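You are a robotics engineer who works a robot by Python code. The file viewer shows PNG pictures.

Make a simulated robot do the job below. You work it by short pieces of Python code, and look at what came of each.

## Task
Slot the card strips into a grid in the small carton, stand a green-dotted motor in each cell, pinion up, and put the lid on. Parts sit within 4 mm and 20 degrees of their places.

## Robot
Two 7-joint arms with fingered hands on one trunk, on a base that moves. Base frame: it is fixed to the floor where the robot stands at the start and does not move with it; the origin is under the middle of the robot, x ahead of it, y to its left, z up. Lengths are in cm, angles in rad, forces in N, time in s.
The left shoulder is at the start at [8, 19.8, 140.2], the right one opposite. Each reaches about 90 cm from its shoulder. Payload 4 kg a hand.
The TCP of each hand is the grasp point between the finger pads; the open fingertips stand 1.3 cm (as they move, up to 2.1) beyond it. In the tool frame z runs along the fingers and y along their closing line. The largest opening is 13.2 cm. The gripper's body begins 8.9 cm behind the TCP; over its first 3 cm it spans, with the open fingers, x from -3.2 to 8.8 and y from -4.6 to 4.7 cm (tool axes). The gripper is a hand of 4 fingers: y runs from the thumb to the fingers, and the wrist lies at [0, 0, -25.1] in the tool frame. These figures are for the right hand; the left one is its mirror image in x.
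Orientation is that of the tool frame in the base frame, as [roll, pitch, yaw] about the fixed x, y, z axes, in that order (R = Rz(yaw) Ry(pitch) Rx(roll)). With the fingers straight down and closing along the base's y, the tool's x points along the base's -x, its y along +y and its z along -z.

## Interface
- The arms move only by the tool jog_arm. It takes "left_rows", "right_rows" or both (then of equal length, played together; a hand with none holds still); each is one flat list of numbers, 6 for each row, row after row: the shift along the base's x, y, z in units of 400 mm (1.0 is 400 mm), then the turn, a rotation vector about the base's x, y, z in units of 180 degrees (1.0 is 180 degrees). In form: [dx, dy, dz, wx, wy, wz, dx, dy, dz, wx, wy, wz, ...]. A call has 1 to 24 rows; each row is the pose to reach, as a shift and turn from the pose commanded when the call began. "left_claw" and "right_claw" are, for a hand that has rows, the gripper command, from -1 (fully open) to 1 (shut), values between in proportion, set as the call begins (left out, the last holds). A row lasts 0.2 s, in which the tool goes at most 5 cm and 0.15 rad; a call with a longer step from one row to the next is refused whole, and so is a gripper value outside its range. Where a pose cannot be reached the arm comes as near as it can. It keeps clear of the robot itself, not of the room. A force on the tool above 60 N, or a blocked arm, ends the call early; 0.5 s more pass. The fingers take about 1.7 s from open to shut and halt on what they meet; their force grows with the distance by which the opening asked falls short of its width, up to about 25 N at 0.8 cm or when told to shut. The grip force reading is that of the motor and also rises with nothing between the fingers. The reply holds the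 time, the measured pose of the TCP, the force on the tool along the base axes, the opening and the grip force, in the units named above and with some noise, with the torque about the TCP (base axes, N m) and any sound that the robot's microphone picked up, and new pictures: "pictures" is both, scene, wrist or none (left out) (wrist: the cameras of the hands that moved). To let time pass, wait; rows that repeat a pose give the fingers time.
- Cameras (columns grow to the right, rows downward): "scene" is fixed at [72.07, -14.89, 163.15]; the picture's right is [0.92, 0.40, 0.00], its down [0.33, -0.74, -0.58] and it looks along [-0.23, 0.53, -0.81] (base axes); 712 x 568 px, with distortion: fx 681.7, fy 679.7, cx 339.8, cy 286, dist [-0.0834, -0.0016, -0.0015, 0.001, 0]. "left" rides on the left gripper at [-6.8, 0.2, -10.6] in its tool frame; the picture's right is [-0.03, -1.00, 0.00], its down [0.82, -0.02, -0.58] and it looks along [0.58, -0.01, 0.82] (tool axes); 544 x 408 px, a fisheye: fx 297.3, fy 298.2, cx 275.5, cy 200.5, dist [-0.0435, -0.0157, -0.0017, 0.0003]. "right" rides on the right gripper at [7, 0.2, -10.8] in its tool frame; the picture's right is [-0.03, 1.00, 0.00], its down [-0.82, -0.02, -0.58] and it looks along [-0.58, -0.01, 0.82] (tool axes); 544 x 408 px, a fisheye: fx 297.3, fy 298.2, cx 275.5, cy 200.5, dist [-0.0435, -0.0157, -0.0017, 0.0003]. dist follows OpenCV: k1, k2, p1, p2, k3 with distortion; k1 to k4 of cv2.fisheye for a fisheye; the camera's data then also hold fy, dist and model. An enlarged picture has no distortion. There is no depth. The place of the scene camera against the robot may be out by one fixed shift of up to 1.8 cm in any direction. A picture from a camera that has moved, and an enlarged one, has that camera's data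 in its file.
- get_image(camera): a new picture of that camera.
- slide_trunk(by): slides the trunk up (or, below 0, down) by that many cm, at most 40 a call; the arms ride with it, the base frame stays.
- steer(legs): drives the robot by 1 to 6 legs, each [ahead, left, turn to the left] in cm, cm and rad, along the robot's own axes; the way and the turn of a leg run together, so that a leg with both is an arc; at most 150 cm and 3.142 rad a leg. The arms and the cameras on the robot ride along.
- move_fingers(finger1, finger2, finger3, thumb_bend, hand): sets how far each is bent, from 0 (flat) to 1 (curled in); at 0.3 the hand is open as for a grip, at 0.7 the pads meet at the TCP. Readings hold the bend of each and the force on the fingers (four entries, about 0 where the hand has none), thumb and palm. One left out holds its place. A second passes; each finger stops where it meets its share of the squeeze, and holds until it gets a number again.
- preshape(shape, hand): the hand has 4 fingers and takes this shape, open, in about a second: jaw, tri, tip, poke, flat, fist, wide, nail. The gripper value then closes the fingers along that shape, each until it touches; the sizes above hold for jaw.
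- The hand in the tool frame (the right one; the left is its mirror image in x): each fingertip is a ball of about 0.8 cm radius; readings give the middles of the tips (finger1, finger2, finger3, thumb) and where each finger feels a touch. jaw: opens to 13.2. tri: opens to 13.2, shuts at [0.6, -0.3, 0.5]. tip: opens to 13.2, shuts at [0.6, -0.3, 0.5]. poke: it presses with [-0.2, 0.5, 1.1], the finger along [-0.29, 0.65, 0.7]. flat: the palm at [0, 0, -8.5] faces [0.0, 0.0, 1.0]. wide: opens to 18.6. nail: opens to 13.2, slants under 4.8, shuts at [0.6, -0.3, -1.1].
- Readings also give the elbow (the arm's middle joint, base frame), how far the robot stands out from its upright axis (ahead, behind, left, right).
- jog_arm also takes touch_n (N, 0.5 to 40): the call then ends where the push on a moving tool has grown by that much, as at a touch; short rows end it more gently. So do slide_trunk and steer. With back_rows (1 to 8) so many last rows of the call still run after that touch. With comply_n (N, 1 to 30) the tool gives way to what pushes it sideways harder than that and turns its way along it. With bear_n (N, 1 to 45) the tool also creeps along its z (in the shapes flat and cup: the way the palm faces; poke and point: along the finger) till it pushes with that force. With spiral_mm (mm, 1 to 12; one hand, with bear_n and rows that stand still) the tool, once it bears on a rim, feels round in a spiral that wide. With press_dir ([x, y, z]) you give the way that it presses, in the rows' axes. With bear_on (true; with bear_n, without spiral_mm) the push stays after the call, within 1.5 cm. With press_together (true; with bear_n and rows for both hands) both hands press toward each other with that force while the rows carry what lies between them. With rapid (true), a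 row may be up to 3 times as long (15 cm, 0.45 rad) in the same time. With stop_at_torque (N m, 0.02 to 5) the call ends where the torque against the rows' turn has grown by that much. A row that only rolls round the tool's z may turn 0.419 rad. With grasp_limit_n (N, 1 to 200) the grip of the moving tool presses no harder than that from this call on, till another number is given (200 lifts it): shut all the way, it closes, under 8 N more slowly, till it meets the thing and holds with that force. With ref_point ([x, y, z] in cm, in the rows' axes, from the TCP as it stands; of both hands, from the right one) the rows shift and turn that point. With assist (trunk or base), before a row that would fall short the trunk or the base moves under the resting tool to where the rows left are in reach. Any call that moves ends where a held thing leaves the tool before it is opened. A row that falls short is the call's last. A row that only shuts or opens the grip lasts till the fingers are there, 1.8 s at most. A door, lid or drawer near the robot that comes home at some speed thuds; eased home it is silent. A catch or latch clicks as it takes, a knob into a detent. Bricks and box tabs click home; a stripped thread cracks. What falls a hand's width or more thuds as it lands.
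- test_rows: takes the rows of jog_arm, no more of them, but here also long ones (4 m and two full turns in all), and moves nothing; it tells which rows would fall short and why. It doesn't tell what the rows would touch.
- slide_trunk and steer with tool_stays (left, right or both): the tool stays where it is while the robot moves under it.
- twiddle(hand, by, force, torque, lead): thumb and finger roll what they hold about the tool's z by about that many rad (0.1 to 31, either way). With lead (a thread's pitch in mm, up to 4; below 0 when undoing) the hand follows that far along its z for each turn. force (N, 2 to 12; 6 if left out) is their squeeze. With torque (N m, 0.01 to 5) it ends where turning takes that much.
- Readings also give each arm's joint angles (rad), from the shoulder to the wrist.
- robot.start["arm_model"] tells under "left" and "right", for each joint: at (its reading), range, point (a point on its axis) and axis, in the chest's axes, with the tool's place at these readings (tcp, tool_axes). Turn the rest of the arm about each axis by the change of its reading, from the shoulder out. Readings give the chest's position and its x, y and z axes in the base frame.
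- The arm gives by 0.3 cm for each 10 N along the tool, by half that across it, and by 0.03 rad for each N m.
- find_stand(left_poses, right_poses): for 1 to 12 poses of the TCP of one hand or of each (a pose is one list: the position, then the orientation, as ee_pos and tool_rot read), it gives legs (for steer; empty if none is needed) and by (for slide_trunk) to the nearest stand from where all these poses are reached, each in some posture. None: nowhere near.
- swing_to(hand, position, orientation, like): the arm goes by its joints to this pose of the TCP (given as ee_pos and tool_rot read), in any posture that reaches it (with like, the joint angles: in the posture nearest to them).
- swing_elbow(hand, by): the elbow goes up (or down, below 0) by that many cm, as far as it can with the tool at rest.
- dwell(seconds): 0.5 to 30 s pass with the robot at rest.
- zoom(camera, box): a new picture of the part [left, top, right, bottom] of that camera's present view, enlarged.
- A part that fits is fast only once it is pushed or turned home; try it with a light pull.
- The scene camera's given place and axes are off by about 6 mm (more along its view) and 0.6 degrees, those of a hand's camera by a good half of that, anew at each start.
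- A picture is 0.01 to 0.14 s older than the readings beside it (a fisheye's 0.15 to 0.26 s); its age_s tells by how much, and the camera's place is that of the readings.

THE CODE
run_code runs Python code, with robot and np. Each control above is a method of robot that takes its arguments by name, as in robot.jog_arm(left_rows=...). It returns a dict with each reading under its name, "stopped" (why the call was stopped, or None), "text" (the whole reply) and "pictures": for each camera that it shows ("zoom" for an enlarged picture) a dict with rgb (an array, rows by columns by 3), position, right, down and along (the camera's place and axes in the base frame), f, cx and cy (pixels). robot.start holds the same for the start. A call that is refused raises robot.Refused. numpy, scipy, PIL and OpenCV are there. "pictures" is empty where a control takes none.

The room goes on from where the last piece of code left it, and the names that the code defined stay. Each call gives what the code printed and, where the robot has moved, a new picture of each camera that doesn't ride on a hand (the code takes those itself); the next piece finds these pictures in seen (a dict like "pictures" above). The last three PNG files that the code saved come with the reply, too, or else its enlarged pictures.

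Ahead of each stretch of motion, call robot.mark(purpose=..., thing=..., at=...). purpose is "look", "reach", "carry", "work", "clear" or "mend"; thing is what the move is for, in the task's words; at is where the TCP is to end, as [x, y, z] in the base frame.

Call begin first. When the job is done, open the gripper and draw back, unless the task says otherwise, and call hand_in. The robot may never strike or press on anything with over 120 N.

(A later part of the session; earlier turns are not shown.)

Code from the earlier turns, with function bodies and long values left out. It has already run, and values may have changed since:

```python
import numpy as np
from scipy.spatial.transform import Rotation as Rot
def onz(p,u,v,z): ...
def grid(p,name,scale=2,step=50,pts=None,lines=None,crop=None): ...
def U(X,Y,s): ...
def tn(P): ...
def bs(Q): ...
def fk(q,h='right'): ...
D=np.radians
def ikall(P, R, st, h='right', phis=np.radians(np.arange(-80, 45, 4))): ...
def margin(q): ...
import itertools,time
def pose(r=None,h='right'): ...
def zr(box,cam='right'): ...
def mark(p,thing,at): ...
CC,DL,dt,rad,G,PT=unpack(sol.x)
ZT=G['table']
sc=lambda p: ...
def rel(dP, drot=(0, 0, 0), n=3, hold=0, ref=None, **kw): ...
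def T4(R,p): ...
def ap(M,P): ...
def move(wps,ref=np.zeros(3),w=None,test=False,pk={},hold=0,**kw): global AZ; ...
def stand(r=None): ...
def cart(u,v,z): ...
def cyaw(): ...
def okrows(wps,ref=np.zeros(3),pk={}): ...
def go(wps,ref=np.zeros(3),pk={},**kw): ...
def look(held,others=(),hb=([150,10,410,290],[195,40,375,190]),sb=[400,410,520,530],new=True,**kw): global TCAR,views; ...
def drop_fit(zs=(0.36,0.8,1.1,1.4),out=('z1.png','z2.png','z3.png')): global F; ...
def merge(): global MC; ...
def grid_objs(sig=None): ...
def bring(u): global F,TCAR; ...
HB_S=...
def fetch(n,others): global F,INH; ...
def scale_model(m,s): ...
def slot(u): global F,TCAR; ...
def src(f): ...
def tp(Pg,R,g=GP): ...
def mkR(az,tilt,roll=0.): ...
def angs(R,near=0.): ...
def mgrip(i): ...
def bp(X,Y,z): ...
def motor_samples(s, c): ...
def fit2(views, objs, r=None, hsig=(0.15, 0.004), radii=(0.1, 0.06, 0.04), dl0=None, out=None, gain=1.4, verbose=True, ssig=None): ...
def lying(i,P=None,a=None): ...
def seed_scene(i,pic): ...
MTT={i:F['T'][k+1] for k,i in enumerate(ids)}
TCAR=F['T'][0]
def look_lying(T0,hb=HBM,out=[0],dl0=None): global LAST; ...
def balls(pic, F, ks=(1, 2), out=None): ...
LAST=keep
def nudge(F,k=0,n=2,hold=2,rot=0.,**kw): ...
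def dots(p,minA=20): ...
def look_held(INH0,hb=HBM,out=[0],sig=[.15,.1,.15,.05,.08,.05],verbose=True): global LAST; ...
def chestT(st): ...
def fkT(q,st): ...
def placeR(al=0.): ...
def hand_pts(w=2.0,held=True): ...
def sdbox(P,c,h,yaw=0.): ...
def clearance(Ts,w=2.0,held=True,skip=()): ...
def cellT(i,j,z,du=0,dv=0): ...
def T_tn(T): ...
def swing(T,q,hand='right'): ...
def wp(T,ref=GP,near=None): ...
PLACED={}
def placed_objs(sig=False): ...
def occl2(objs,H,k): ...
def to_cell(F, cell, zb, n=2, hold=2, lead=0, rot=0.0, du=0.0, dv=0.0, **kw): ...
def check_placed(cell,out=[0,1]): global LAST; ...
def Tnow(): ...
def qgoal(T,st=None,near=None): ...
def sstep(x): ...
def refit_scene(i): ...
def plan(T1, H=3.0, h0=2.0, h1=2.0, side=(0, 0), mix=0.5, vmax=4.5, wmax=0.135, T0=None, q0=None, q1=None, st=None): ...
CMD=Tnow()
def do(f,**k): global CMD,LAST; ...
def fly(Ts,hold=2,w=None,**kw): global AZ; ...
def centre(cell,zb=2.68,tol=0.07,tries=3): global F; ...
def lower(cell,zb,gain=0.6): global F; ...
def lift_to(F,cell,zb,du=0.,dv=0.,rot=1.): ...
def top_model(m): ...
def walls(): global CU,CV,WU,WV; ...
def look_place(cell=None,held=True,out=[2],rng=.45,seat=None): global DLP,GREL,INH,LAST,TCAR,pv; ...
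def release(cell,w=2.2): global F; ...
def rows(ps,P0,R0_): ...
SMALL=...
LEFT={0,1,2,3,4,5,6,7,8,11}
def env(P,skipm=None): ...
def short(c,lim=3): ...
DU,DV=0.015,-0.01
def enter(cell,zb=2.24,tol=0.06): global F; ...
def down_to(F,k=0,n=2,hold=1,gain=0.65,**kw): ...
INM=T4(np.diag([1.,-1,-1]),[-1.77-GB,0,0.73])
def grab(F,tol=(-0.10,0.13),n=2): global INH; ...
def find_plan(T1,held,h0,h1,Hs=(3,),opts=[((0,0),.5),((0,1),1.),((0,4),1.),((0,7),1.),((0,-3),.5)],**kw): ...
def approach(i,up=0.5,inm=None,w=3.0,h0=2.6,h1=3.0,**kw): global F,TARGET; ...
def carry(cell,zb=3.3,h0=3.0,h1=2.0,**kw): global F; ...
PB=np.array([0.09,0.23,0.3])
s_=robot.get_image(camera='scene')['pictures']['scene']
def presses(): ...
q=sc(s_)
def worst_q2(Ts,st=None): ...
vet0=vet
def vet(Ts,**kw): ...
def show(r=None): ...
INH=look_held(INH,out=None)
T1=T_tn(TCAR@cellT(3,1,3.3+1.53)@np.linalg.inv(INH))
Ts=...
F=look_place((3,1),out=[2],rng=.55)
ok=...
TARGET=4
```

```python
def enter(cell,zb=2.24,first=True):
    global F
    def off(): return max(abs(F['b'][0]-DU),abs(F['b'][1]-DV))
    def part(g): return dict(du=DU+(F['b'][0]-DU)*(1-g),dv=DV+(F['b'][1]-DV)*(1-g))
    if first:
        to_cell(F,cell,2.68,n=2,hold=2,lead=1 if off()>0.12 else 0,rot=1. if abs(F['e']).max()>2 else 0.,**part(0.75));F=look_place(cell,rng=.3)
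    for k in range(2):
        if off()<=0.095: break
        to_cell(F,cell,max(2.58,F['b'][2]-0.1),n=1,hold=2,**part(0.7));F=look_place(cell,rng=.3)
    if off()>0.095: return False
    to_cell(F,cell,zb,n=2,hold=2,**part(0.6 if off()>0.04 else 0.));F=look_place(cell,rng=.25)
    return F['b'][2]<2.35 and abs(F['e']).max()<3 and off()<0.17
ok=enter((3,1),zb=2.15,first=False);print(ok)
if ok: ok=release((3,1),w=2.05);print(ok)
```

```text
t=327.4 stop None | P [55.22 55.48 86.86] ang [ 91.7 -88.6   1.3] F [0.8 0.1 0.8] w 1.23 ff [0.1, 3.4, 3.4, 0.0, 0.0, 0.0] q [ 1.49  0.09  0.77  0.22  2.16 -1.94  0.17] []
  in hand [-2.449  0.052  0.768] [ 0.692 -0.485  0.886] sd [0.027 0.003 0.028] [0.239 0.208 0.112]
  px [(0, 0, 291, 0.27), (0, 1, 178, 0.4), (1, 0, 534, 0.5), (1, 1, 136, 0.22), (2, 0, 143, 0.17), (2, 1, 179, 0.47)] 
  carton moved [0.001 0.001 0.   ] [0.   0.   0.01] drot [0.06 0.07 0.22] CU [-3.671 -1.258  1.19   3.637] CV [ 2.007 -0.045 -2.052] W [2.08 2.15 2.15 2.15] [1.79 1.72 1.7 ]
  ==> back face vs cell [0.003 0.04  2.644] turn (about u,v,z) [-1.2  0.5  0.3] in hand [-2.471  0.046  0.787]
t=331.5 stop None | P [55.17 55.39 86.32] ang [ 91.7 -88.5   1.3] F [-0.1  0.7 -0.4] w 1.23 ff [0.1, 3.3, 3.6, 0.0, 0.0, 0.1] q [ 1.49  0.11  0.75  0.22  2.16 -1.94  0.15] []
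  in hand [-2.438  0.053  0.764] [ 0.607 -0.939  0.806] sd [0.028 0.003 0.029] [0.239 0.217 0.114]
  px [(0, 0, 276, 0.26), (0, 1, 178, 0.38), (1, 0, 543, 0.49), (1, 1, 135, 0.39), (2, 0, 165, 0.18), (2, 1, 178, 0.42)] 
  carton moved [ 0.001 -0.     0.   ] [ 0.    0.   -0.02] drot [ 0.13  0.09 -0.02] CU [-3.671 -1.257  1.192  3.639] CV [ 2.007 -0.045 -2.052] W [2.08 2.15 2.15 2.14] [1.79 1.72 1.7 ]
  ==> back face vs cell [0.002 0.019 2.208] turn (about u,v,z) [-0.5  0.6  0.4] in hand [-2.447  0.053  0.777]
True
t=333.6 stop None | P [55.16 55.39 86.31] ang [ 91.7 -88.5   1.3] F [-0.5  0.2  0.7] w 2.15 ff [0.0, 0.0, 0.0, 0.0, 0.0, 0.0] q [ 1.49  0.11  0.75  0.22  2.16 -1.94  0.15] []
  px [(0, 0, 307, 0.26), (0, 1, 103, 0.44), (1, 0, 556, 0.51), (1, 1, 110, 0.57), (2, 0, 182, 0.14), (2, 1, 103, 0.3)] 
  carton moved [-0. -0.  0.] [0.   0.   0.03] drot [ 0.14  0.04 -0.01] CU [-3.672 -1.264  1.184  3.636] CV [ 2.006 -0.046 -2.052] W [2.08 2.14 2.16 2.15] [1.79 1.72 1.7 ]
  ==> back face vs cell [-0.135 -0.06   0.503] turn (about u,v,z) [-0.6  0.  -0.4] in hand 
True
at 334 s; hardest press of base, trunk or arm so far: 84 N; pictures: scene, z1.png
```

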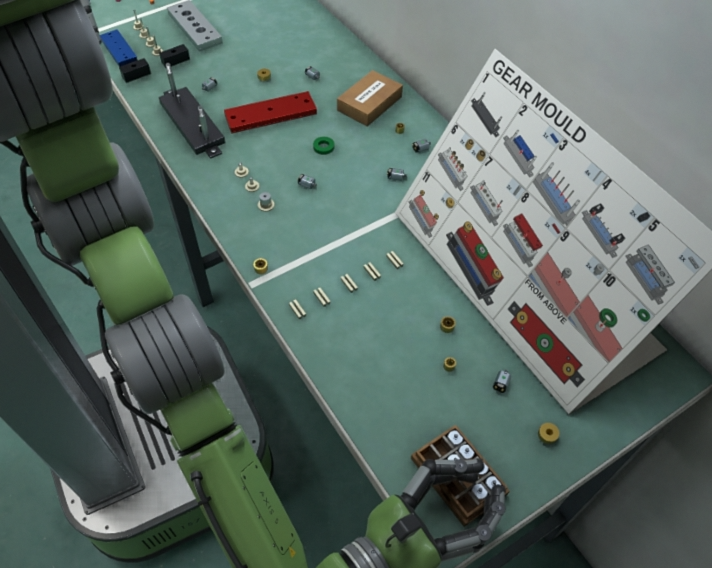

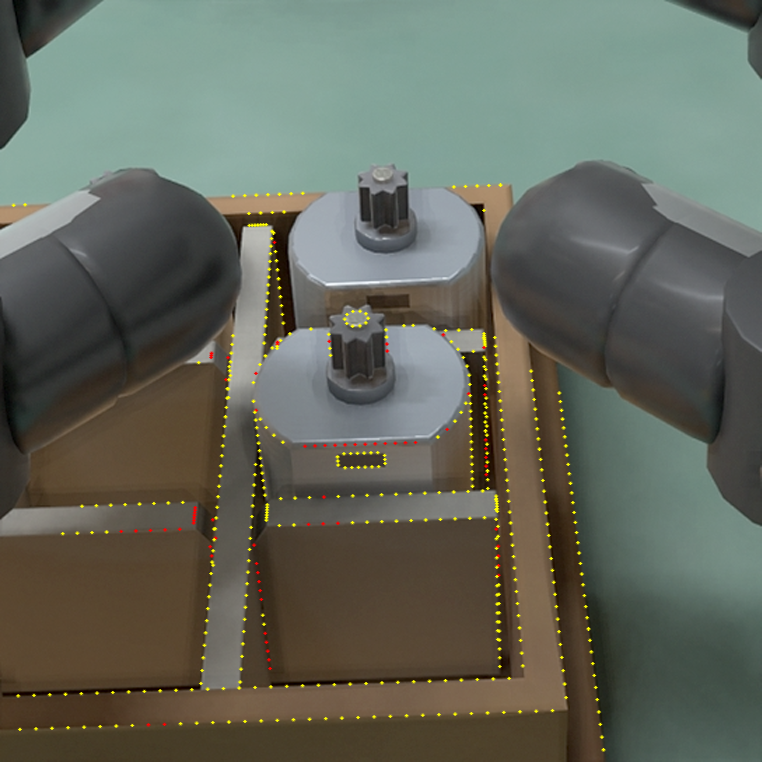

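```python
OPT=[((0,1),1.),((0,3),1.),((0,5),1.),((0,7),1.)]
def hoverT(i,up=1.7,inm=None):
    T=T_tn(MTT[i]@np.linalg.inv(INM if inm is None else inm));T[:3,3]+=np.array([-0.02,0.27,0.25+up]);return T
approach(4,opts=OPT,Hs=(2.5,));grab(F)
```

```text
worst q2 -0.35  rows 38 no ik [] margin 0.37 clear(mid) {'table': (4.1, 32), 'poster': (2.9, 21), 'carton': (2.4, 2), 'pins': (4.8, 32), 'g2': (4.1, 10), 'g3': (4.3, 6), 'm11': (5.4, 5), 'holders': (4.7, 19)} top z 90 | every row is in reach True
t=338.0 stop None | P [18.36 71.68 88.36] ang [-92.4   5.6 -42.2] F [0.6 0.4 0.4] w 3.12 ff [0.0, 0.1, 0.0, 0.0, 0.0, 0.1] q [ 0.43 -0.16  1.05  0.85  1.7  -2.46 -0.85] []
t=342.3 stop None | P [-0.43 66.63 82.25] ang [29.4 -0.2  0. ] F [-0.3 -0.1 -0.1] w 3.12 ff [0.0, 0.1, 0.1, 0.1, 0.1, 0.0] q [-0.46 -0.13  0.62  1.43  0.96 -2.47 -2.32] []
  fit (view,obj,n,median px): [(0, 0, 215, 0.31)]
  motor in tool [-2.429 -0.083  1.469] [179.94   0.01  -0.32] true-reading [ 0.067 -0.15  -0.109] dl [-0.264 -0.285  0.155] [-0.042  0.308  0.   ]
  commanded-true [-0.052  0.37   0.011]
  correction [-0.016  0.056 -0.739] [0. 0. 0.]
t=344.0 stop None | P [-0.4  66.85 81.46] ang [29.6 -0.2  0.1] F [-0.6 -0.   1. ] w 3.13 ff [0.0, 0.0, 1.2, 0.0, 0.0, 0.0] q [-0.45 -0.12  0.59  1.42  0.93 -2.43 -2.36] []
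  fit (view,obj,n,median px): [(0, 0, 216, 0.35)]
  motor in tool [-2.591  0.017  0.703] [179.84   0.04  -0.38] true-reading [ 0.123 -0.196 -0.087] dl [-0.148 -0.243  0.115] [-0.014  0.241  0.   ]
  nudge [-0.116 -0.08   0.028]
t=344.8 stop None | P [-0.34 66.8  81.34] ang [29.4 -0.2  0.1] F [0.7 1.2 1.6] w 3.12 ff [0.0, 0.4, 1.4, 0.0, 0.0, 0.1] q [-0.46 -0.12  0.6   1.43  0.93 -2.43 -2.35] []
  fit (view,obj,n,median px): [(0, 0, 215, 0.32)]
  motor in tool [-2.43  -0.065  0.691] [179.86   0.06  -0.42] true-reading [-0.032 -0.299  0.02 ] dl [-0.174 -0.262  0.177] [0.012 0.287 0.   ]
t=350.4 stop None | P [-0.38 66.8  81.33] ang [29.4 -0.2  0.1] F [-0.5  1.   1.2] w 1.61 ff [0.0, 2.1, 3.8, 0.1, 0.1, 0.0] q [-0.46 -0.12  0.6   1.43  0.93 -2.43 -2.35] []
  fit (view,obj,n,median px): [(0, 0, 177, 0.32)]
  in hand [-2.426 -0.012  0.724] [-0.025 -0.279  0.23 ] sd [0.023 0.003 0.024] [0.242 0.176 0.106]
at 351 s; hardest press of base, trunk or arm so far: 84 N; pictures: scene, 559_zoom.png, 561_zoom.png, 563_zoom.png
```

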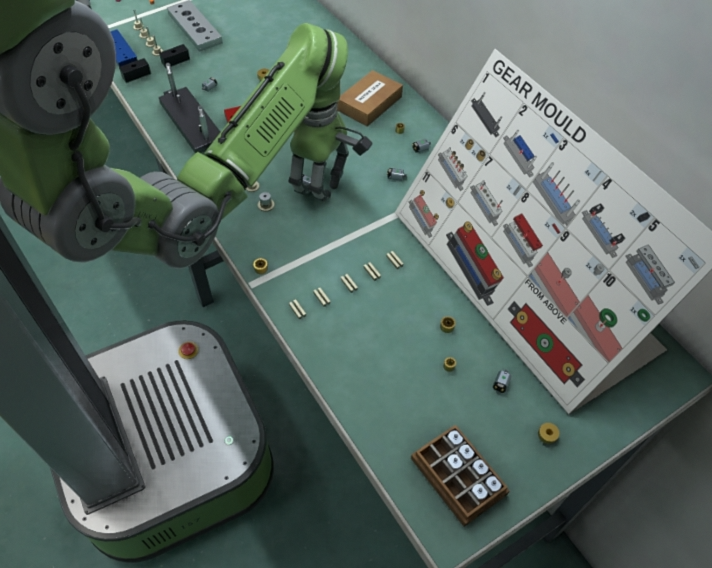

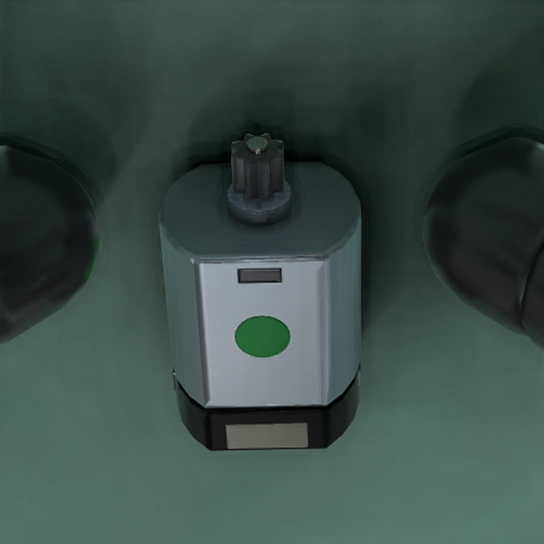

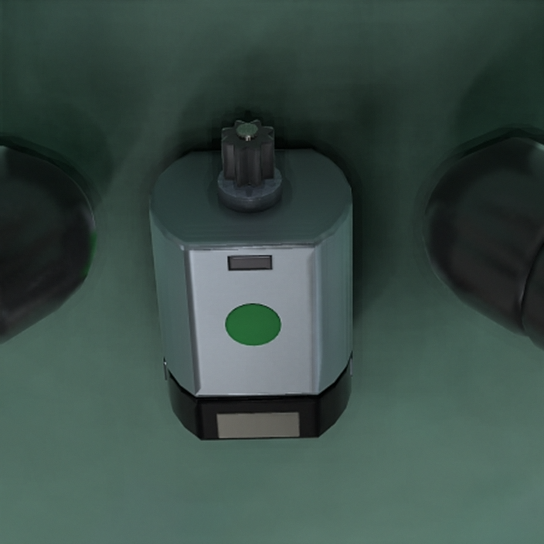

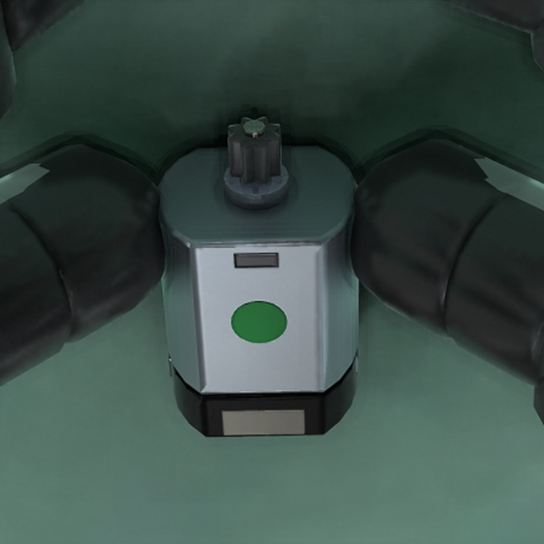

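```python
PB=np.array([0.18,0.33,0.33])
OPT=[((0,-0.5),1.),((0,1),1.),((0,3),1.),((0,5),1.),((0,7),1.)]
carry((2,1),opts=OPT,Hs=(2.5,))
ok=enter((2,1),zb=2.24);print(ok)
if ok: ok=release((2,1),w=2.05);print(ok)
```

```text
worst q2 -0.44  rows 38 no ik [] margin 0.37 clear(mid) {'table': (3.7, 0), 'poster': (4.3, 9), 'carton': (2.0, 32), 'pins': (4.9, 0), 'g2': (4.2, 21), 'g3': (4.5, 25), 'm11': (5.4, 27), 'holders': (4.5, 12)} top z 90 | every row is in reach True
t=357.5 stop None | P [21.83 69.64 89.09] ang [-120.2   -7.   -49.9] F [-1.   0.3 -0.3] w 1.62 ff [0.0, 2.2, 2.3, 0.0, 0.1, 0.0] q [ 0.6  -0.3   1.25  0.68  1.73 -2.34 -0.76] []
t=362.8 stop None | P [52.67 55.14 87.44] ang [ 92.2 -89.7   0.7] F [0.9 0.7 0.7] w 1.62 ff [0.0, 2.1, 2.2, 0.0, 0.0, 0.0] q [ 1.5  -0.04  0.95  0.17  2.19 -1.97  0.16] []
  in hand [-2.425 -0.005  0.733] [-0.103 -1.398  0.258] sd [0.025 0.003 0.026] [0.238 0.201 0.108]
  px [(0, 0, 240, 0.25), (0, 1, 175, 0.49), (1, 0, 483, 0.45), (1, 1, 142, 0.27), (2, 1, 176, 0.47)] 
  carton moved [ 0.015 -0.     0.   ] [0.   0.   0.04] drot [0.24 0.1  0.09] CU [-3.685 -1.277  1.174  3.626] CV [ 2.006 -0.045 -2.051] W [2.05 2.17 2.13 2.17] [1.79 1.71 1.7 ]
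  ==> back face vs cell [ 0.001 -0.043  3.558] turn (about u,v,z) [ 1.3  0.6 -0. ] in hand [-2.405  0.005  0.718]
  commanded-true [0.151 0.413 0.098]
t=367.4 stop None | P [52.8  55.35 86.76] ang [ 92.2 -89.8   0.6] F [-0.4  0.8 -0.5] w 1.62 ff [0.1, 2.1, 2.2, 0.1, 0.0, 0.0] q [ 1.5  -0.02  0.9   0.18  2.19 -1.96  0.14] []
  in hand [-2.409 -0.003  0.714] [-0.146 -1.341  0.274] sd [0.025 0.003 0.025] [0.233 0.186 0.106]
  px [(0, 0, 225, 0.2), (0, 1, 176, 0.42), (1, 0, 512, 0.49), (1, 1, 146, 0.22), (2, 0, 53, 0.11), (2, 1, 176, 0.46)] 
  carton moved [-0.005  0.002  0.   ] [ 0.    0.   -0.07] drot [0.17 0.16 0.01] CU [-3.683 -1.273  1.177  3.627] CV [ 2.005 -0.048 -2.053] W [2.05 2.17 2.13 2.17] [1.79 1.71 1.69]
  ==> back face vs cell [-0.013  0.057  2.699] turn (about u,v,z) [ 1.1  0.5 -0.1] in hand [-2.4   -0.001  0.706]
t=371.2 stop None | P [52.72 55.38 86.33] ang [ 92.3 -89.8   0.6] F [ 0.9 -0.5  0.2] w 1.62 ff [0.0, 2.9, 2.6, 0.0, 0.1, 0.0] q [ 1.5  -0.    0.88  0.18  2.19 -1.96  0.13] []
  in hand [-2.403 -0.005  0.711] [ 0.    -1.543  0.293] sd [0.026 0.003 0.026] [0.249 0.193 0.104]
  px [(0, 0, 220, 0.24), (0, 1, 177, 0.37), (1, 0, 515, 0.45), (1, 1, 143, 0.31), (2, 0, 94, 0.14), (2, 1, 177, 0.33)] 
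  carton moved [-0.006  0.003  0.   ] [0.   0.   0.02] drot [0.05 0.07 0.06] CU [-3.683 -1.273  1.175  3.625] CV [ 2.003 -0.05  -2.053] W [2.05 2.17 2.13 2.17] [1.79 1.71 1.69]
  ==> back face vs cell [-0.049  0.087  2.225] turn (about u,v,z) [1.4 0.4 0.1] in hand [-2.382 -0.002  0.692]
True
t=373.5 stop None | P [52.69 55.39 86.34] ang [ 92.2 -89.8   0.5] F [0.2 0.2 1.4] w 2.07 ff [0.0, 1.1, 0.9, 0.0, 0.0, 0.1] q [ 1.5  -0.    0.88  0.18  2.19 -1.96  0.13] []
  px [(0, 0, 252, 0.32), (0, 1, 108, 0.54), (1, 0, 481, 0.48), (1, 1, 90, 0.64), (2, 0, 111, 0.11), (2, 1, 88, 0.67)] 
  carton moved [0.001 0.001 0.   ] [0.   0.   0.05] drot [-0.01  0.09  0.08] CU [-3.693 -1.28   1.182  3.628] CV [ 2.021 -0.033 -2.054] W [2.03 2.19 2.13 2.16] [1.76 1.75 1.69]
  ==> back face vs cell [-0.065  0.18   0.527] turn (about u,v,z) [ 3.6  0.2 -0.1] in hand 
True
at 374 s; hardest press of base, trunk or arm so far: 84 N; pictures: scene, z1.png
```

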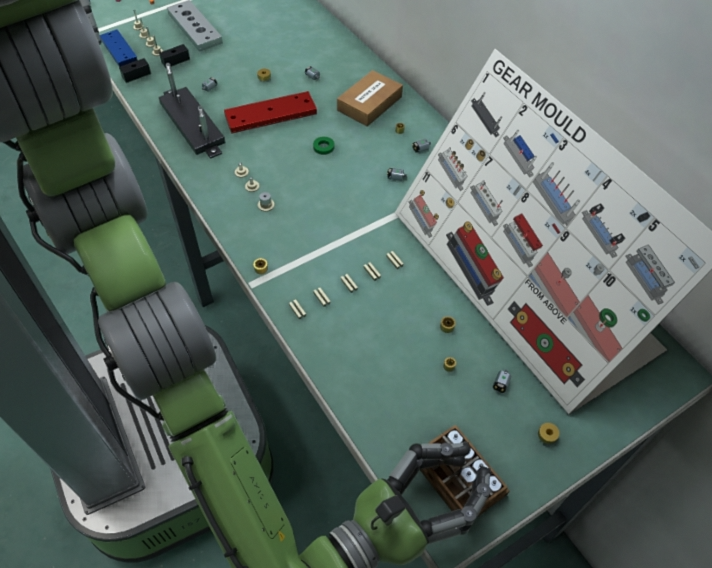

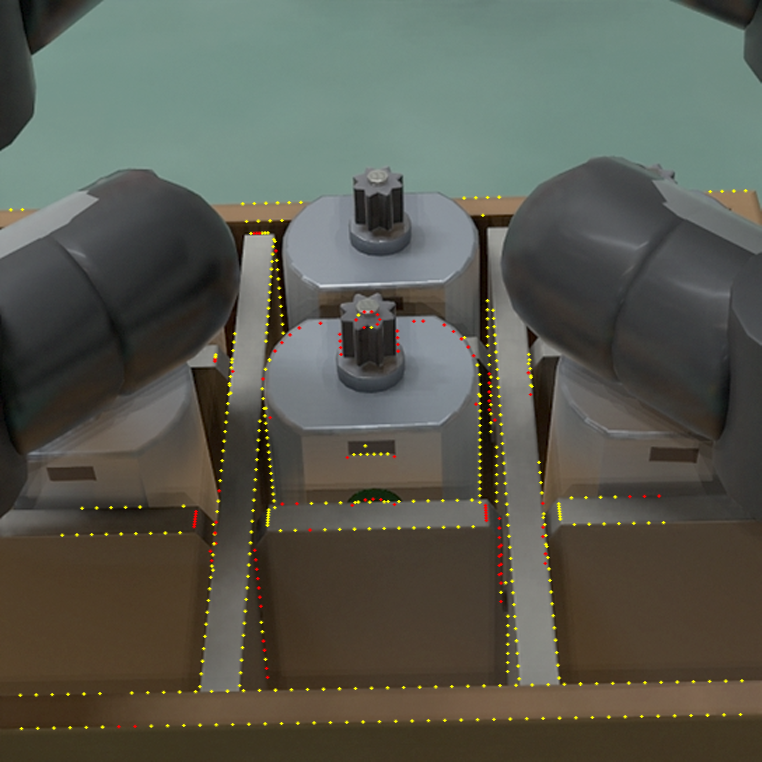

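```python
PLACED[(2,1)]=cellT(2,1,2.03,dv=0.08)
pm=zr([140,45,260,165],'scene');grid(pm,'z1.png',2)
pl=zr([380,0,544,123],'left');grid(pl,'z2.png',2)
print({k:tn(v).round(2) for k,v in PT.items() if not k.startswith('m') or not k[1:].isdigit()})
print(CC.keys())
```

```text
{'L1f': array([13.93, 51.17, 82.  ]), 'L1n': array([23.26, 51.14, 82.01]), 'L1nb': array([23.26, 51.13, 79.94]), 'L2f': array([13.95, 55.34, 82.  ]), 'L2n': array([23.27, 55.32, 82.  ]), 'L2nb': array([23.27, 55.32, 79.94]), 'S1f': array([15.78, 60.11, 82.01]), 'S1n': array([21.45, 60.09, 82.01]), 'S1nb': array([21.45, 60.09, 79.94]), 'S2f': array([15.8 , 64.29, 82.01]), 'S2n': array([21.46, 64.28, 82.  ]), 'S2nb': array([21.46, 64.29, 79.94]), 'S3f': array([15.79, 68.45, 82.01]), 'S3n': array([21.47, 68.45, 82.01]), 'S3nb': array([21.47, 68.46, 79.94]), 'oA': array([46.47, 52.2 , 82.47]), 'oB': array([46.24, 58.61, 82.46]), 'oC': array([56.26, 58.95, 82.47]), 'oD': array([56.49, 52.54, 82.47]), 'iA': array([46.75, 52.53, 82.47]), 'iB': array([46.54, 58.33, 82.46]), 'iC': array([55.97, 58.64, 82.47]), 'iD': array([56.17, 52.85, 82.47]), 'lA': array([46.13, 51.86, 81.27]), 'lC': array([56.62, 59.28, 81.27]), 'lD': array([56.84, 52.23, 81.26]), 'bA': array([46.14, 51.87, 79.94]), 'bD': array([56.83, 52.23, 79.94]), 'bC': array([56.62, 59.28, 79.94]), 'r1': array([-20.11,  75.34,  81.38]), 'r2': array([-22.  ,  74.26,  81.37]), 'r3': array([-21.71,  68.56,  81.37]), 'r4': array([-21.42,  62.88,  81.37]), 'r5': array([-23.31,  61.8 ,  81.37]), 'nut': array([-31.78,  72.62,  81.4 ]), 'rb1': array([-17.34,  75.88,  79.94]), 'rb2': array([-21.07,  60.1 ,  79.94]), 'post': array([-20.61,  55.2 ,  88.57]), 'lidb': array([-16.21,  79.56,  79.94]), 'lidt': array([-16.2 ,  79.57,  82.76]), 'lidt2': array([-9.51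, 81.9 , 82.77]), 'lidb2': array([-9.51, 81.89, 79.94]), 'lidt3': array([-13.03,  92.02,  82.77]), 'lidb3': array([-13.03,  92.03,  79.94]), 'lidt4': array([-19.73,  89.71,  82.77])}
dict_keys(['s', 'r', 'l'])
at 374 s; hardest press of base, trunk or arm so far: 84 N; pictures: z1.png, z2.png
```

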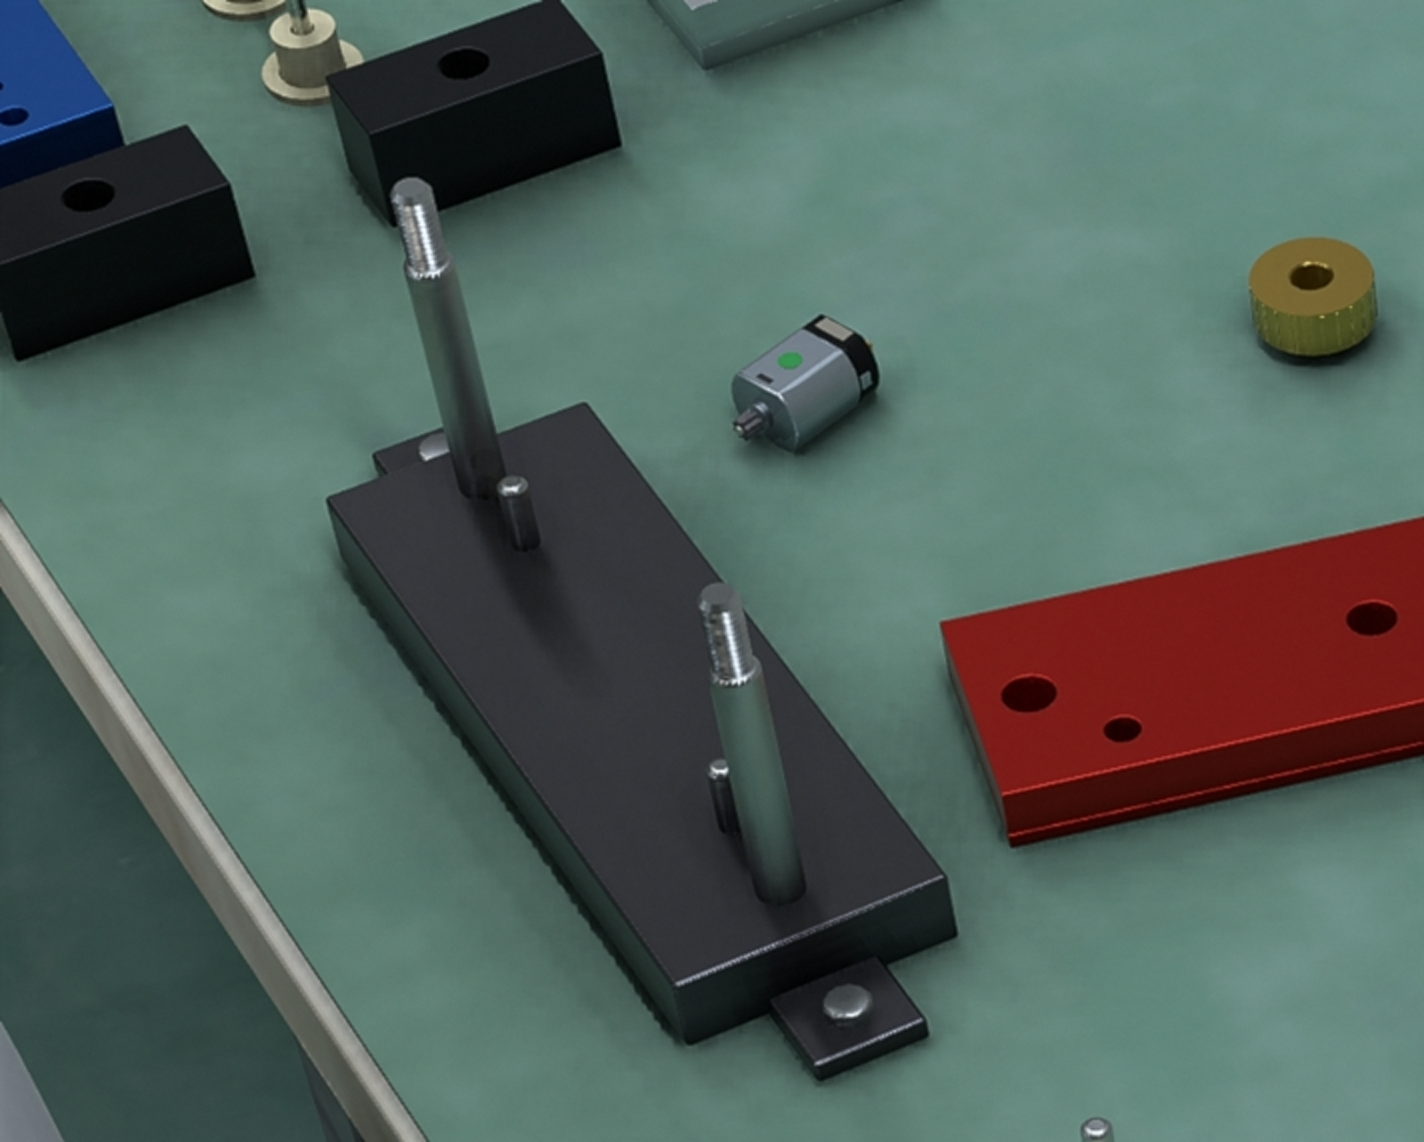

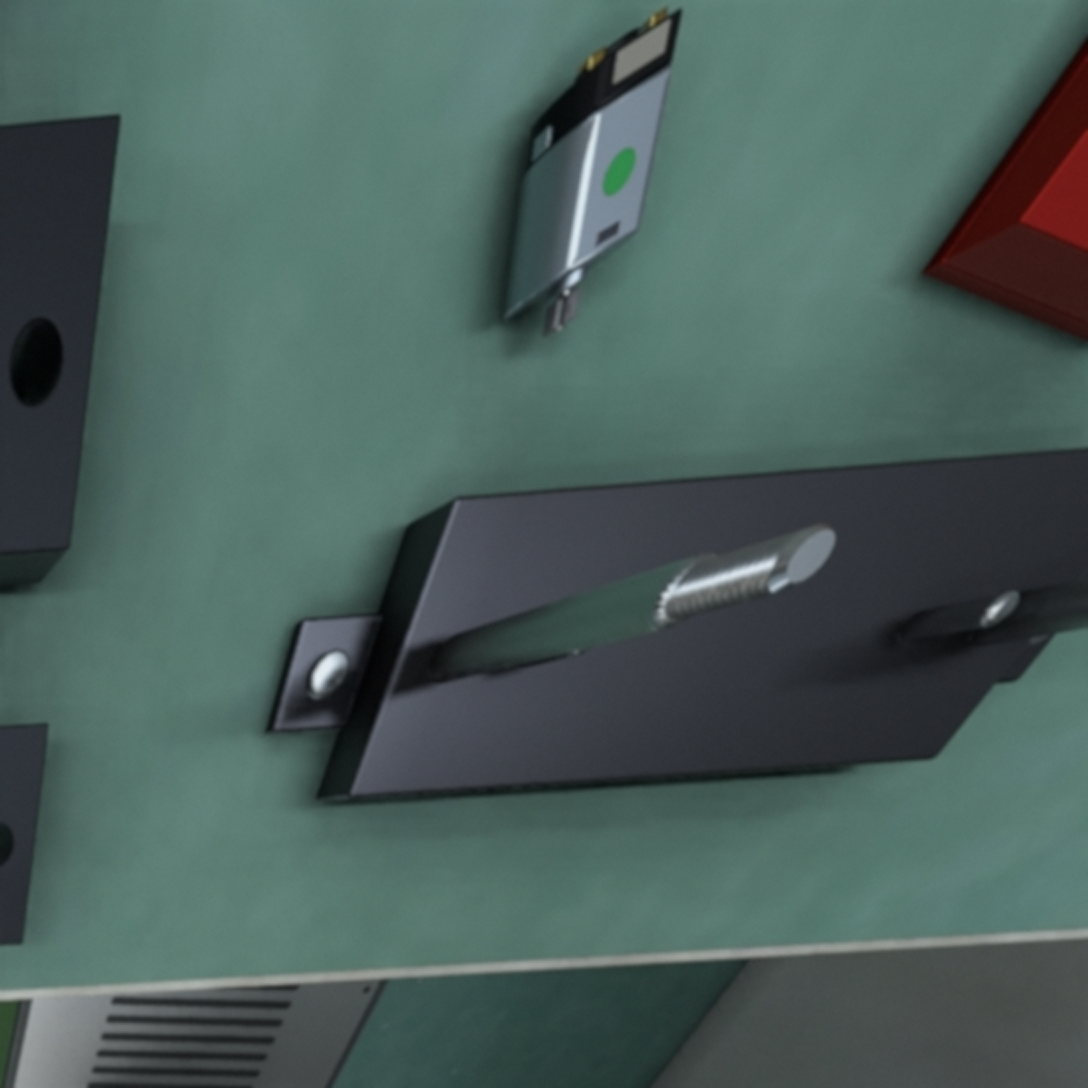

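```python
q=sc(pm);g=lambda X,Y,z:tn(onz(q,*U(X,Y,2),ZT+z))
b=g(957,935,0);hs_=np.arange(0.5,3,.02);h=hs_[np.argmin([np.linalg.norm(g(945,875,z)[:2]-b[:2]) for z in hs_])];print(h,[g(X,Y,h).round(2) for X,Y in[(328,498),(585,403),(945,875),(677,984),(480,483),(525,540),(780,888)]],g(412,188,8.63),g(513,485,3.2))
print('blocks',[g(X,Y,0).round(1) for X,Y in[(621,146),(255,276),(17,359),(707,68)]],'plate',[g(X,Y,1.43).round(1) for X,Y in[(941,623),(1001,794)]])
# wall
print([tn(onz(sc(s_),*U(X,Y,2),ZT)).round(1) for X,Y in[(660,15),(760,112),(870,218),(1400,745),(1330,675)]])
```

```text
1.520000000000001 [array([-35.92,  52.45,  81.46]), array([-35.91,  58.08,  81.46]), array([-19.39,  58.06,  81.46]), array([-19.37,  52.45,  81.46]), array([-34.73,  55.24,  81.46]), array([-32.63,  55.29,  81.46]), array([-20.73,  55.24,  81.46])] [-34.538  55.279  88.572] [-32.217  55.195  83.142]
blocks [array([-45.4,  62.9,  79.9]), array([-45.4,  54.5,  79.9]), array([-45.5,  49.2,  79.9]), array([-46.9,  65.7,  79.9])] plate [array([-26.1,  61.3,  81.4]), array([-21. ,  60. ,  81.4])]
[array([-46.1,  96.3,  79.9]), array([-25.9,  95.7,  79.9]), array([-7. , 95.3, 79.9]), array([57.8, 94. , 79.9]), array([51. , 94. , 79.9])]
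at 374 s; hardest press of base, trunk or arm so far: 84 N; pictures: none, as the robot has not moved
```

```python
def cyl(P,t_,n_,r_,h_):
    a=np.hypot(P[:,0]-t_,P[:,1]-n_)-r_;b=P[:,2]-ZT-h_;return np.hypot(np.maximum(a,0),np.maximum(b,0))+np.minimum(np.maximum(a,b),0)
WALL=95.0;CARH=3.75
def env(P):
    d={};z=np.array([0,0,ZT])
    d['table']=sdbox(P,np.array([-20,71.5,ZT-3]),np.array([79.5,25.7,3]));d['wall']=WALL-P[:,1]
    nf=np.array([-26,15.])/np.hypot(26,15);a=np.maximum.reduce([(P[:,1]-74.4)*nf[0]+(P[:,2]-ZT)*nf[1],P[:,2]-106]);b=np.maximum(10.4-P[:,0],P[:,0]-52.4);d['poster']=np.hypot(np.maximum(a,0),np.maximum(b,0))+np.minimum(np.maximum(a,b),0)
    d['carton']=sdbox(P,cart(0,0,CARH/2),np.array([5.36,3.53,CARH/2]),cyaw())
    d['mould']=sdbox(P,z+[-27.65,55.26,.76],np.array([8.27,2.82,.76]));d['posts']=np.minimum.reduce([cyl(P,-34.65,55.25,.5,8.65),cyl(P,-20.65,55.22,.5,8.65),cyl(P,-32.4,55.25,.3,3.3)])
    d['pins']=sdbox(P,z+[-7.2,57.3,1.6],np.array([6,1.4,1.6]));d['blocks']=sdbox(P,z+[-55,62,1.5],np.array([9.6,14,1.5]))
    if LIDON: d['lid']=sdbox(P,z+[-14.62,85.8,1.41],np.array([5.36,3.55,1.41]),D(109.2))
    d['plate']=sdbox(P,z+[-21.7,68.56,.72],np.array([8.2,2.65,.72]),D(76.7));d['holders']=sdbox(P,np.array([18.6,60,ZT+.35]),np.array([1.6,9.8,.35]))
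    it=dict(SMALL);it.update({'m%d'%i:(*tn(MTT[i][:3,3])[:2],1.7,1.5) for i in LEFT if i!=TARGET})
    for k,v in it.items(): d[k]=cyl(P,*v)
    return d
LIDON=True
def hand_pts(w=2.0,held=True):
    pts=[]
    for x in(1.8,-1.8):
        for s in(1,-1):
            y=w/2+0.8;b=np.array([x,s*y,0.55]);sl=D(41-3.5*(y-1.0));j2=b+2.35*np.array([0,s*np.sin(sl),-np.cos(sl)]);j1=np.array([x,s*(4.1+0.45*(y-1.47)),-4.6]);j0=np.array([x,s*2.9,-9])
            pts+=[(*b,.9),(*(b+j2)/2,.9),(*j2,1.2),(*(j1+j2)/2,1.1),(*j1,1.4),(*(2*j1+j0)/3,1.25),(*(j1+2*j0)/3,1.25),(*j0,1.3)]
    for c,h in HB_S:
        for sg in itertools.product(*[np.linspace(-1,1,max(2,int(hh*1.4)+1)) for hh in h]):
            if max(np.abs(sg))==1: pts.append((*(np.array(c)+np.array(h)*sg),0.))
    pts+=[(0,0,-18,4.5),(0,0,-22,4.5),(0,0,-26,5)]
    if held: pts+=[(-3.3,0,.75,.95),(-2.2,0,.75,.95)]
    return np.array(pts)
def inm_lean(lam):
    # motor in the tool frame for a hand leaning by lam (deg) toward the motor's back
    Pv=T4(np.eye(3),[-1.77,0,0.6]);return Pv@T4(Rot.from_euler('y',-D(lam)).as_matrix(),[0,0,0])@np.linalg.inv(Pv)@INM0
INM0=INM.copy();st=stand()
for i in (0,1,11,2,3):
    TARGET=i
    for lam in (0,8,12,16,20,24):
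        T=T_tn(MTT[i]@np.linalg.inv(inm_lean(lam)));print(i,lam,np.degrees(angs(T[:3,:3])).round(),short(clearance([T],2.8,False),2.5),[None if (q:=qgoal(T,(*st[:3],z))) is None else round(margin(q),2) for z in(130,124,118,112)],qgoal(T,(*st[:3],120)))
CARH=2.53
for lam in (0,8,12,16,20,24):
  for c in (0,3):
    T=T_tn(TCAR@cellT(c,2,2.2+1.53)@np.linalg.inv(inm_lean(lam)));print(lam,c,np.degrees(angs(T[:3,:3])).round(),short(clearance([T],2.1,False),2.5),[None if (q:=qgoal(T,(*st[:3],z))) is None else round(margin(q),2) for z in(130,124,118,112)])
CARH=3.75
```

```text
0 0 [-70.   0.  -0.] {'table': (0.0, 0), 'mould': (-1.3, 0), 'posts': (1.0, 0)} [np.float64(0.63), np.float64(0.67), np.float64(0.51), np.float64(0.38)] [-1.098  0.582  0.583  0.651  0.832 -2.286 -0.07 ]
0 8 [-70.  -8.  -0.] {'table': (0.0, 0), 'mould': (-1.0, 0), 'posts': (1.0, 0)} [np.float64(0.4), np.float64(0.61), np.float64(0.44), np.float64(0.29)] [-1.061  0.787  0.374  0.584  0.968 -2.36  -0.038]
0 12 [-70. -12.  -0.] {'table': (0.0, 0), 'mould': (-0.8, 0), 'posts': (1.1, 0)} [None, np.float64(0.44), np.float64(0.42), np.float64(0.28)] [-1.043  0.939  0.158  0.613  1.038 -2.403 -0.017]
0 16 [-70. -16.  -0.] {'table': (0.0, 0), 'mould': (-0.5, 0), 'posts': (1.2, 0)} [None, None, np.float64(0.41), np.float64(0.27)] [-1.027  1.098  0.038  0.47   1.016 -2.321 -0.094]
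0 20 [-70. -20.  -0.] {'table': (0.0, 0), 'mould': (-0.3, 0), 'posts': (1.2, 0)} [None, None, None, np.float64(0.29)] None
0 24 [-70. -24.  -0.] {'table': (0.0, 0), 'mould': (-0.1, 0), 'posts': (1.3, 0)} [None, None, None, None] None
1 0 [11.  0. -0.] {'table': (0.0, 0), 'plate': (0.6, 0)} [None, None, None, np.float64(0.35)] None
1 8 [11. -8. -0.] {'table': (0.0, 0), 'plate': (0.9, 0)} [None, None, None, None] None
1 12 [ 11. -12.  -0.] {'table': (0.0, 0), 'plate': (1.1, 0)} [None, None, None, None] None
1 16 [ 11. -16.  -0.] {'table': (0.0, 0), 'plate': (1.3, 0)} [None, None, None, None] None
1 20 [ 11. -20.  -0.] {'table': (0.0, 0), 'plate': (1.5, 0)} [None, None, None, None] None
1 24 [ 11. -24.  -0.] {'table': (0.0, 0), 'plate': (1.6, 0)} [None, None, None, None] None
11 0 [122.   0.  -0.] {'table': (0.0, 0), 'poster': (0.1, 0), 'g3': (2.0, 0)} [np.float64(0.75), np.float64(0.6), np.float64(0.45), np.float64(0.31)] [ 0.53   0.139  1.115  0.596  0.873 -2.347  1.282]
11 8 [122.  -8.  -0.] {'table': (0.0, 0), 'poster': (0.4, 0), 'g3': (1.9, 0)} [np.float64(0.77), np.float64(0.66), np.float64(0.48), np.float64(0.3)] [ 0.598  0.079  1.119  0.686  0.992 -2.322  1.236]
11 12 [122. -12.  -0.] {'table': (0.0, 0), 'poster': (0.5, 0), 'g3': (1.9, 0)} [np.float64(0.79), np.float64(0.63), np.float64(0.47), np.float64(0.31)] [ 0.633  0.047  1.143  0.696  1.038 -2.287  1.196]
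11 16 [122. -16.  -0.] {'table': (-0.0, 0), 'poster': (0.7, 0), 'g3': (1.8, 0)} [np.float64(0.81), np.float64(0.66), np.float64(0.48), np.float64(0.33)] [ 0.669  0.048  1.061  0.812  1.131 -2.318  1.208]
11 20 [122. -20.  -0.] {'table': (-0.0, 0), 'poster': (0.9, 0), 'g3': (1.8, 0)} [np.float64(0.83), np.float64(0.68), np.float64(0.51), np.float64(0.33)] [ 0.705  0.029  1.054  0.837  1.188 -2.295  1.176]
11 24 [122. -24.  -0.] {'table': (-0.0, 0), 'poster': (1.1, 0), 'g3': (1.7, 0)} [np.float64(0.86), np.float64(0.69), np.float64(0.53), np.float64(0.35)] [ 0.74   0.017  1.032  0.871  1.249 -2.277  1.149]
2 0 [81.  0. -0.] {'table': (0.0, 0), 'wall': (-3.4, 0), 'g4': (1.3, 0)} [None, np.float64(0.42), np.float64(0.33), np.float64(0.25)] [-0.3    0.865  0.365  0.445  0.696 -2.063  2.639]
2 8 [81. -8. -0.] {'table': (0.0, 0), 'wall': (-1.8, 0), 'g4': (1.1, 0)} [np.float64(0.5), np.float64(0.44), np.float64(0.37), np.float64(0.28)] [-0.323  0.595  0.687  0.464  0.595 -1.976  2.609]
2 12 [ 81. -12.  -0.] {'table': (0.0, 0), 'wall': (-0.9, 0), 'g4': (1.0, 0)} [np.float64(0.52), np.float64(0.45), np.float64(0.38), np.float64(0.33)] [-0.336  0.488  0.774  0.518  0.545 -1.934  2.596]
2 16 [ 81. -16.  -0.] {'table': (-0.0, 0), 'wall': (-0.0, 0), 'g4': (1.0, 0)} [np.float64(0.52), np.float64(0.47), np.float64(0.42), np.float64(0.35)] [-0.349  0.379  0.91   0.492  0.471 -1.846  2.566]
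2 20 [ 81. -20.  -0.] {'table': (-0.0, 0), 'wall': (0.9, 0), 'g4': (0.9, 0)} [np.float64(0.53), np.float64(0.49), np.float64(0.43), np.float64(0.39)] [-0.362  0.279  1.016  0.485  0.399 -1.761  2.542]
2 24 [ 81. -24.  -0.] {'table': (-0.0, 0), 'wall': (1.9, 0), 'g4': (0.8, 0)} [np.float64(0.53), np.float64(0.5), np.float64(0.45), np.float64(0.4)] [-0.376  0.2    1.019  0.597  0.35  -1.725  2.537]
3 0 [47.  0. -0.] {'table': (0.0, 0), 'poster': (-2.7, 0), 'm2': (1.9, 0)} [np.float64(0.01), np.float64(0.24), np.float64(0.24), np.float64(0.24)] [-0.244  0.33   0.692  0.933  1.027 -2.555 -2.761]
3 8 [47. -8. -0.] {'table': (0.0, 0), 'poster': (-1.5, 0), 'm2': (2.0, 0)} [None, np.float64(0.18), np.float64(0.25), np.float64(0.25)] [-0.302  0.358  0.456  1.245  0.946 -2.61  -2.713]
3 12 [ 47. -12.  -0.] {'table': (0.0, 0), 'poster': (-0.9, 0), 'm2': (2.2, 0)} [np.float64(0.01), np.float64(0.18), np.float64(0.26), np.float64(0.26)] [-0.333  0.378  0.345  1.371  0.873 -2.603 -2.72 ]
3 16 [ 47. -16.  -0.] {'table': (-0.0, 0), 'poster': (-0.3, 0), 'm2': (2.3, 0)} [np.float64(0.0), np.float64(0.14), np.float64(0.26), np.float64(0.26)] [-0.365  0.442  0.151  1.537  0.8   -2.598 -2.727]
3 20 [ 47. -20.  -0.] {'table': (-0.0, 0), 'poster': (0.3, 0), 'm2': (2.4, 0)} [np.float64(0.0), np.float64(0.11), np.float64(0.27), np.float64(0.27)] [-0.397  0.393  0.191  1.545  0.672 -2.522 -2.783]
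3 24 [ 47. -24.  -0.] {'table': (-0.0, 0), 'poster': (0.5, 0)} [np.float64(0.01), np.float64(0.09), np.float64(0.26), np.float64(0.26)] [-0.43   0.369  0.181  1.579  0.555 -2.457 -2.825]
0 0 [ 92. -90.  -0.] {'carton': (0.7, 0)} [np.float64(0.3), np.float64(0.3), np.float64(0.3), np.float64(0.3)]
0 3 [ 92. -90.  -0.] {'table': (2.3, 0), 'carton': (0.7, 0)} [np.float64(0.32), np.float64(0.32), np.float64(0.32), np.float64(0.32)]
8 0 [ 92. -98.  -0.] {'table': (1.9, 0), 'carton': (0.5, 0)} [np.float64(0.3), np.float64(0.3), np.float64(0.3), np.float64(0.3)]
8 3 [ 92. -98.  -0.] {'table': (1.6, 0), 'carton': (0.5, 0)} [np.float64(0.32), np.float64(0.32), np.float64(0.32), np.float64(0.32)]
12 0 [  92. -102.   -0.] {'table': (1.4, 0), 'carton': (0.3, 0)} [np.float64(0.31), np.float64(0.31), np.float64(0.31), np.float64(0.31)]
12 3 [  92. -102.   -0.] {'table': (1.2, 0), 'carton': (0.3, 0)} [np.float64(0.29), np.float64(0.33), np.float64(0.33), np.float64(0.33)]
16 0 [  92. -106.   -0.] {'table': (0.8, 0), 'carton': (0.2, 0)} [np.float64(0.29), np.float64(0.3), np.float64(0.32), np.float64(0.32)]
16 3 [  92. -106.   -0.] {'table': (0.7, 0), 'carton': (0.2, 0)} [None, np.float64(0.3), np.float64(0.32), np.float64(0.34)]
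20 0 [  92. -110.   -0.] {'table': (0.3, 0), 'carton': (0.1, 0)} [np.float64(0.19), np.float64(0.21), np.float64(0.24), np.float64(0.28)]
20 3 [  92. -110.   -0.] {'table': (0.1, 0), 'carton': (0.1, 0)} [None, np.float64(0.21), np.float64(0.24), np.float64(0.28)]
24 0 [  92. -114.   -0.] {'table': (-0.2, 0), 'carton': (-0.1, 0)} [np.float64(0.08), np.float64(0.12), np.float64(0.16), np.float64(0.21)]
24 3 [  92. -114.   -0.] {'table': (-0.5, 0), 'carton': (-0.1, 0)} [None, np.float64(0.1), np.float64(0.15), np.float64(0.21)]
at 374 s; hardest press of base, trunk or arm so far: 84 N; pictures: none, as the robot has not moved
```

```python
PL,RL=pose(h='left');print(PL,RL)
for d in ([0,-9,0],[-4,-9,0],[-6,-10,0],[-8,-10,0]):
    print(d,robot.test_rows(left_rows=[float(x) for f in (.25,.5,.75,1) for x in list(bs(np.array(d)*f)/40)+[0,0,0]])['text'].split('\n')[0])
pw=zr([380,70,460,150],'scene');grid(pw,'z1.png',2)
def inm_first(xm): return T4(np.diag([1.,-1,-1]),[1.79-xm,0,0.76])
for i,xm in ((0,0.),(11,0.),(2,-0.6),(3,-0.6),(3,-0.2),(2,-0.2)):
    TARGET=i;T=T_tn(MTT[i]@np.linalg.inv(inm_first(xm)));print(i,xm,short(clearance([T],2.8,False),2.5),[None if (q:=qgoal(T,(*st[:3],z))) is None else round(float(margin(q)),2) for z in(118,116,114,112)])
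    for pb in (2,3,4,5,6):
        T=T_tn(MTT[i]@T4(np.eye(3),[-pb,0,0])@np.linalg.inv(INM0));print('    back',pb,short(clearance([T],2.8,False),2.5),round(float(margin(qgoal(T,(*st[:3],114)))),2))
T=T_tn(MTT[1]@np.linalg.inv(INM0));print([None if (q:=qgoal(T,(*st[:3],z))) is None else q.round(2) for z in(117,116,115,114,113,112)])
```

```text
[-52.285  44.892  92.12 ] [[-0.08  -0.997  0.001]
 [-0.997  0.08  -0.001]
 [ 0.001 -0.001 -1.   ]]
[0, -9, 0] every row is in reach
[-4, -9, 0] every row is in reach
[-6, -10, 0] every row is in reach
[-8, -10, 0] every row is in reach
0 0.0 {'table': (0.0, 0)} [0.58, 0.54, 0.51, 0.45]
    back 2 {'table': (0.0, 0), 'mould': (0.4, 0)} 0.45
    back 3 {'table': (0.0, 0), 'mould': (1.4, 0)} 0.46
    back 4 {'table': (0.0, 0), 'mould': (2.4, 0)} 0.51
    back 5 {'table': (0.0, 0)} 0.51
    back 6 {'table': (0.0, 0), 'n2': (2.2, 0)} 0.53
11 0.0 {'table': (0.0, 0), 'g3': (1.9, 0)} [0.39, 0.35, 0.31, 0.22]
    back 2 {'table': (0.0, 0), 'poster': (1.6, 0), 'g3': (1.8, 0)} 0.31
    back 3 {'table': (0.0, 0), 'poster': (2.3, 0), 'g3': (2.1, 0)} 0.31
    back 4 {'table': (0.0, 0), 'g3': (1.9, 0)} 0.31
    back 5 {'table': (0.0, 0), 'g3': (1.8, 0), 'n1': (2.4, 0)} 0.3
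    back 6 {'table': (0.0, 0), 'g3': (1.9, 0), 'n1': (2.4, 0)} 0.28
2 -0.6 {'table': (0.0, 0), 'wall': (1.4, 0), 'g4': (0.8, 0), 'm3': (0.8, 0)} [0.27, 0.23, 0.2, 0.15]
    back 2 {'table': (0.0, 0), 'wall': (-1.4, 0), 'g4': (0.7, 0)} 0.25
    back 3 {'table': (0.0, 0), 'wall': (-0.4, 0), 'g4': (0.8, 0), 'm3': (2.3, 0)} 0.21
    back 4 {'table': (0.0, 0), 'wall': (0.5, 0), 'g4': (1.1, 0), 'm3': (1.4, 0)} 0.2
    back 5 {'table': (0.0, 0), 'wall': (1.5, 0), 'g4': (0.7, 0), 'm3': (0.7, 0)} 0.19
    back 6 {'table': (0.0, 0), 'g4': (0.7, 0), 'm3': (0.0, 0)} 0.19
3 -0.6 {'table': (0.0, 0), 'poster': (0.7, 0)} [0.31, 0.31, 0.31, 0.23]
    back 2 {'table': (0.0, 0), 'poster': (-1.3, 0), 'm2': (1.9, 0)} 0.27
    back 3 {'table': (0.0, 0), 'poster': (-0.6, 0), 'm2': (2.1, 0)} 0.29
    back 4 {'table': (0.0, 0), 'poster': (0.1, 0)} 0.31
    back 5 {'table': (0.0, 0), 'poster': (0.8, 0)} 0.31
    back 6 {'table': (0.0, 0), 'poster': (1.5, 0)} 0.3
3 -0.2 {'table': (0.0, 0), 'poster': (0.4, 0)} [0.31, 0.31, 0.31, 0.25]
    back 2 {'table': (0.0, 0), 'poster': (-1.3, 0), 'm2': (1.9, 0)} 0.27
    back 3 {'table': (0.0, 0), 'poster': (-0.6, 0), 'm2': (2.1, 0)} 0.29
    back 4 {'table': (0.0, 0), 'poster': (0.1, 0)} 0.31
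    back 5 {'table': (0.0, 0), 'poster': (0.8, 0)} 0.31
    back 6 {'table': (0.0, 0), 'poster': (1.5, 0)} 0.3
2 -0.2 {'table': (0.0, 0), 'wall': (1.0, 0), 'g4': (0.9, 0), 'm3': (1.1, 0)} [0.27, 0.24, 0.2, 0.16]
    back 2 {'table': (0.0, 0), 'wall': (-1.4, 0), 'g4': (0.7, 0)} 0.25
    back 3 {'table': (0.0, 0), 'wall': (-0.4, 0), 'g4': (0.8, 0), 'm3': (2.3, 0)} 0.21
    back 4 {'table': (0.0, 0), 'wall': (0.5, 0), 'g4': (1.1, 0), 'm3': (1.4, 0)} 0.2
    back 5 {'table': (0.0, 0), 'wall': (1.5, 0), 'g4': (0.7, 0), 'm3': (0.7, 0)} 0.19
    back 6 {'table': (0.0, 0), 'g4': (0.7, 0), 'm3': (0.0, 0)} 0.19
[None, None, None, array([-0.73,  1.39, -0.14,  0.36,  0.64, -1.96, -2.05]), array([-0.73,  1.35, -0.07,  0.36,  0.67, -2.01, -2.03]), array([-0.73,  1.34, -0.06,  0.39,  0.7 , -2.06, -2.  ])]
at 374 s; hardest press of base, trunk or arm so far: 84 N; pictures: scene, z1.png
```

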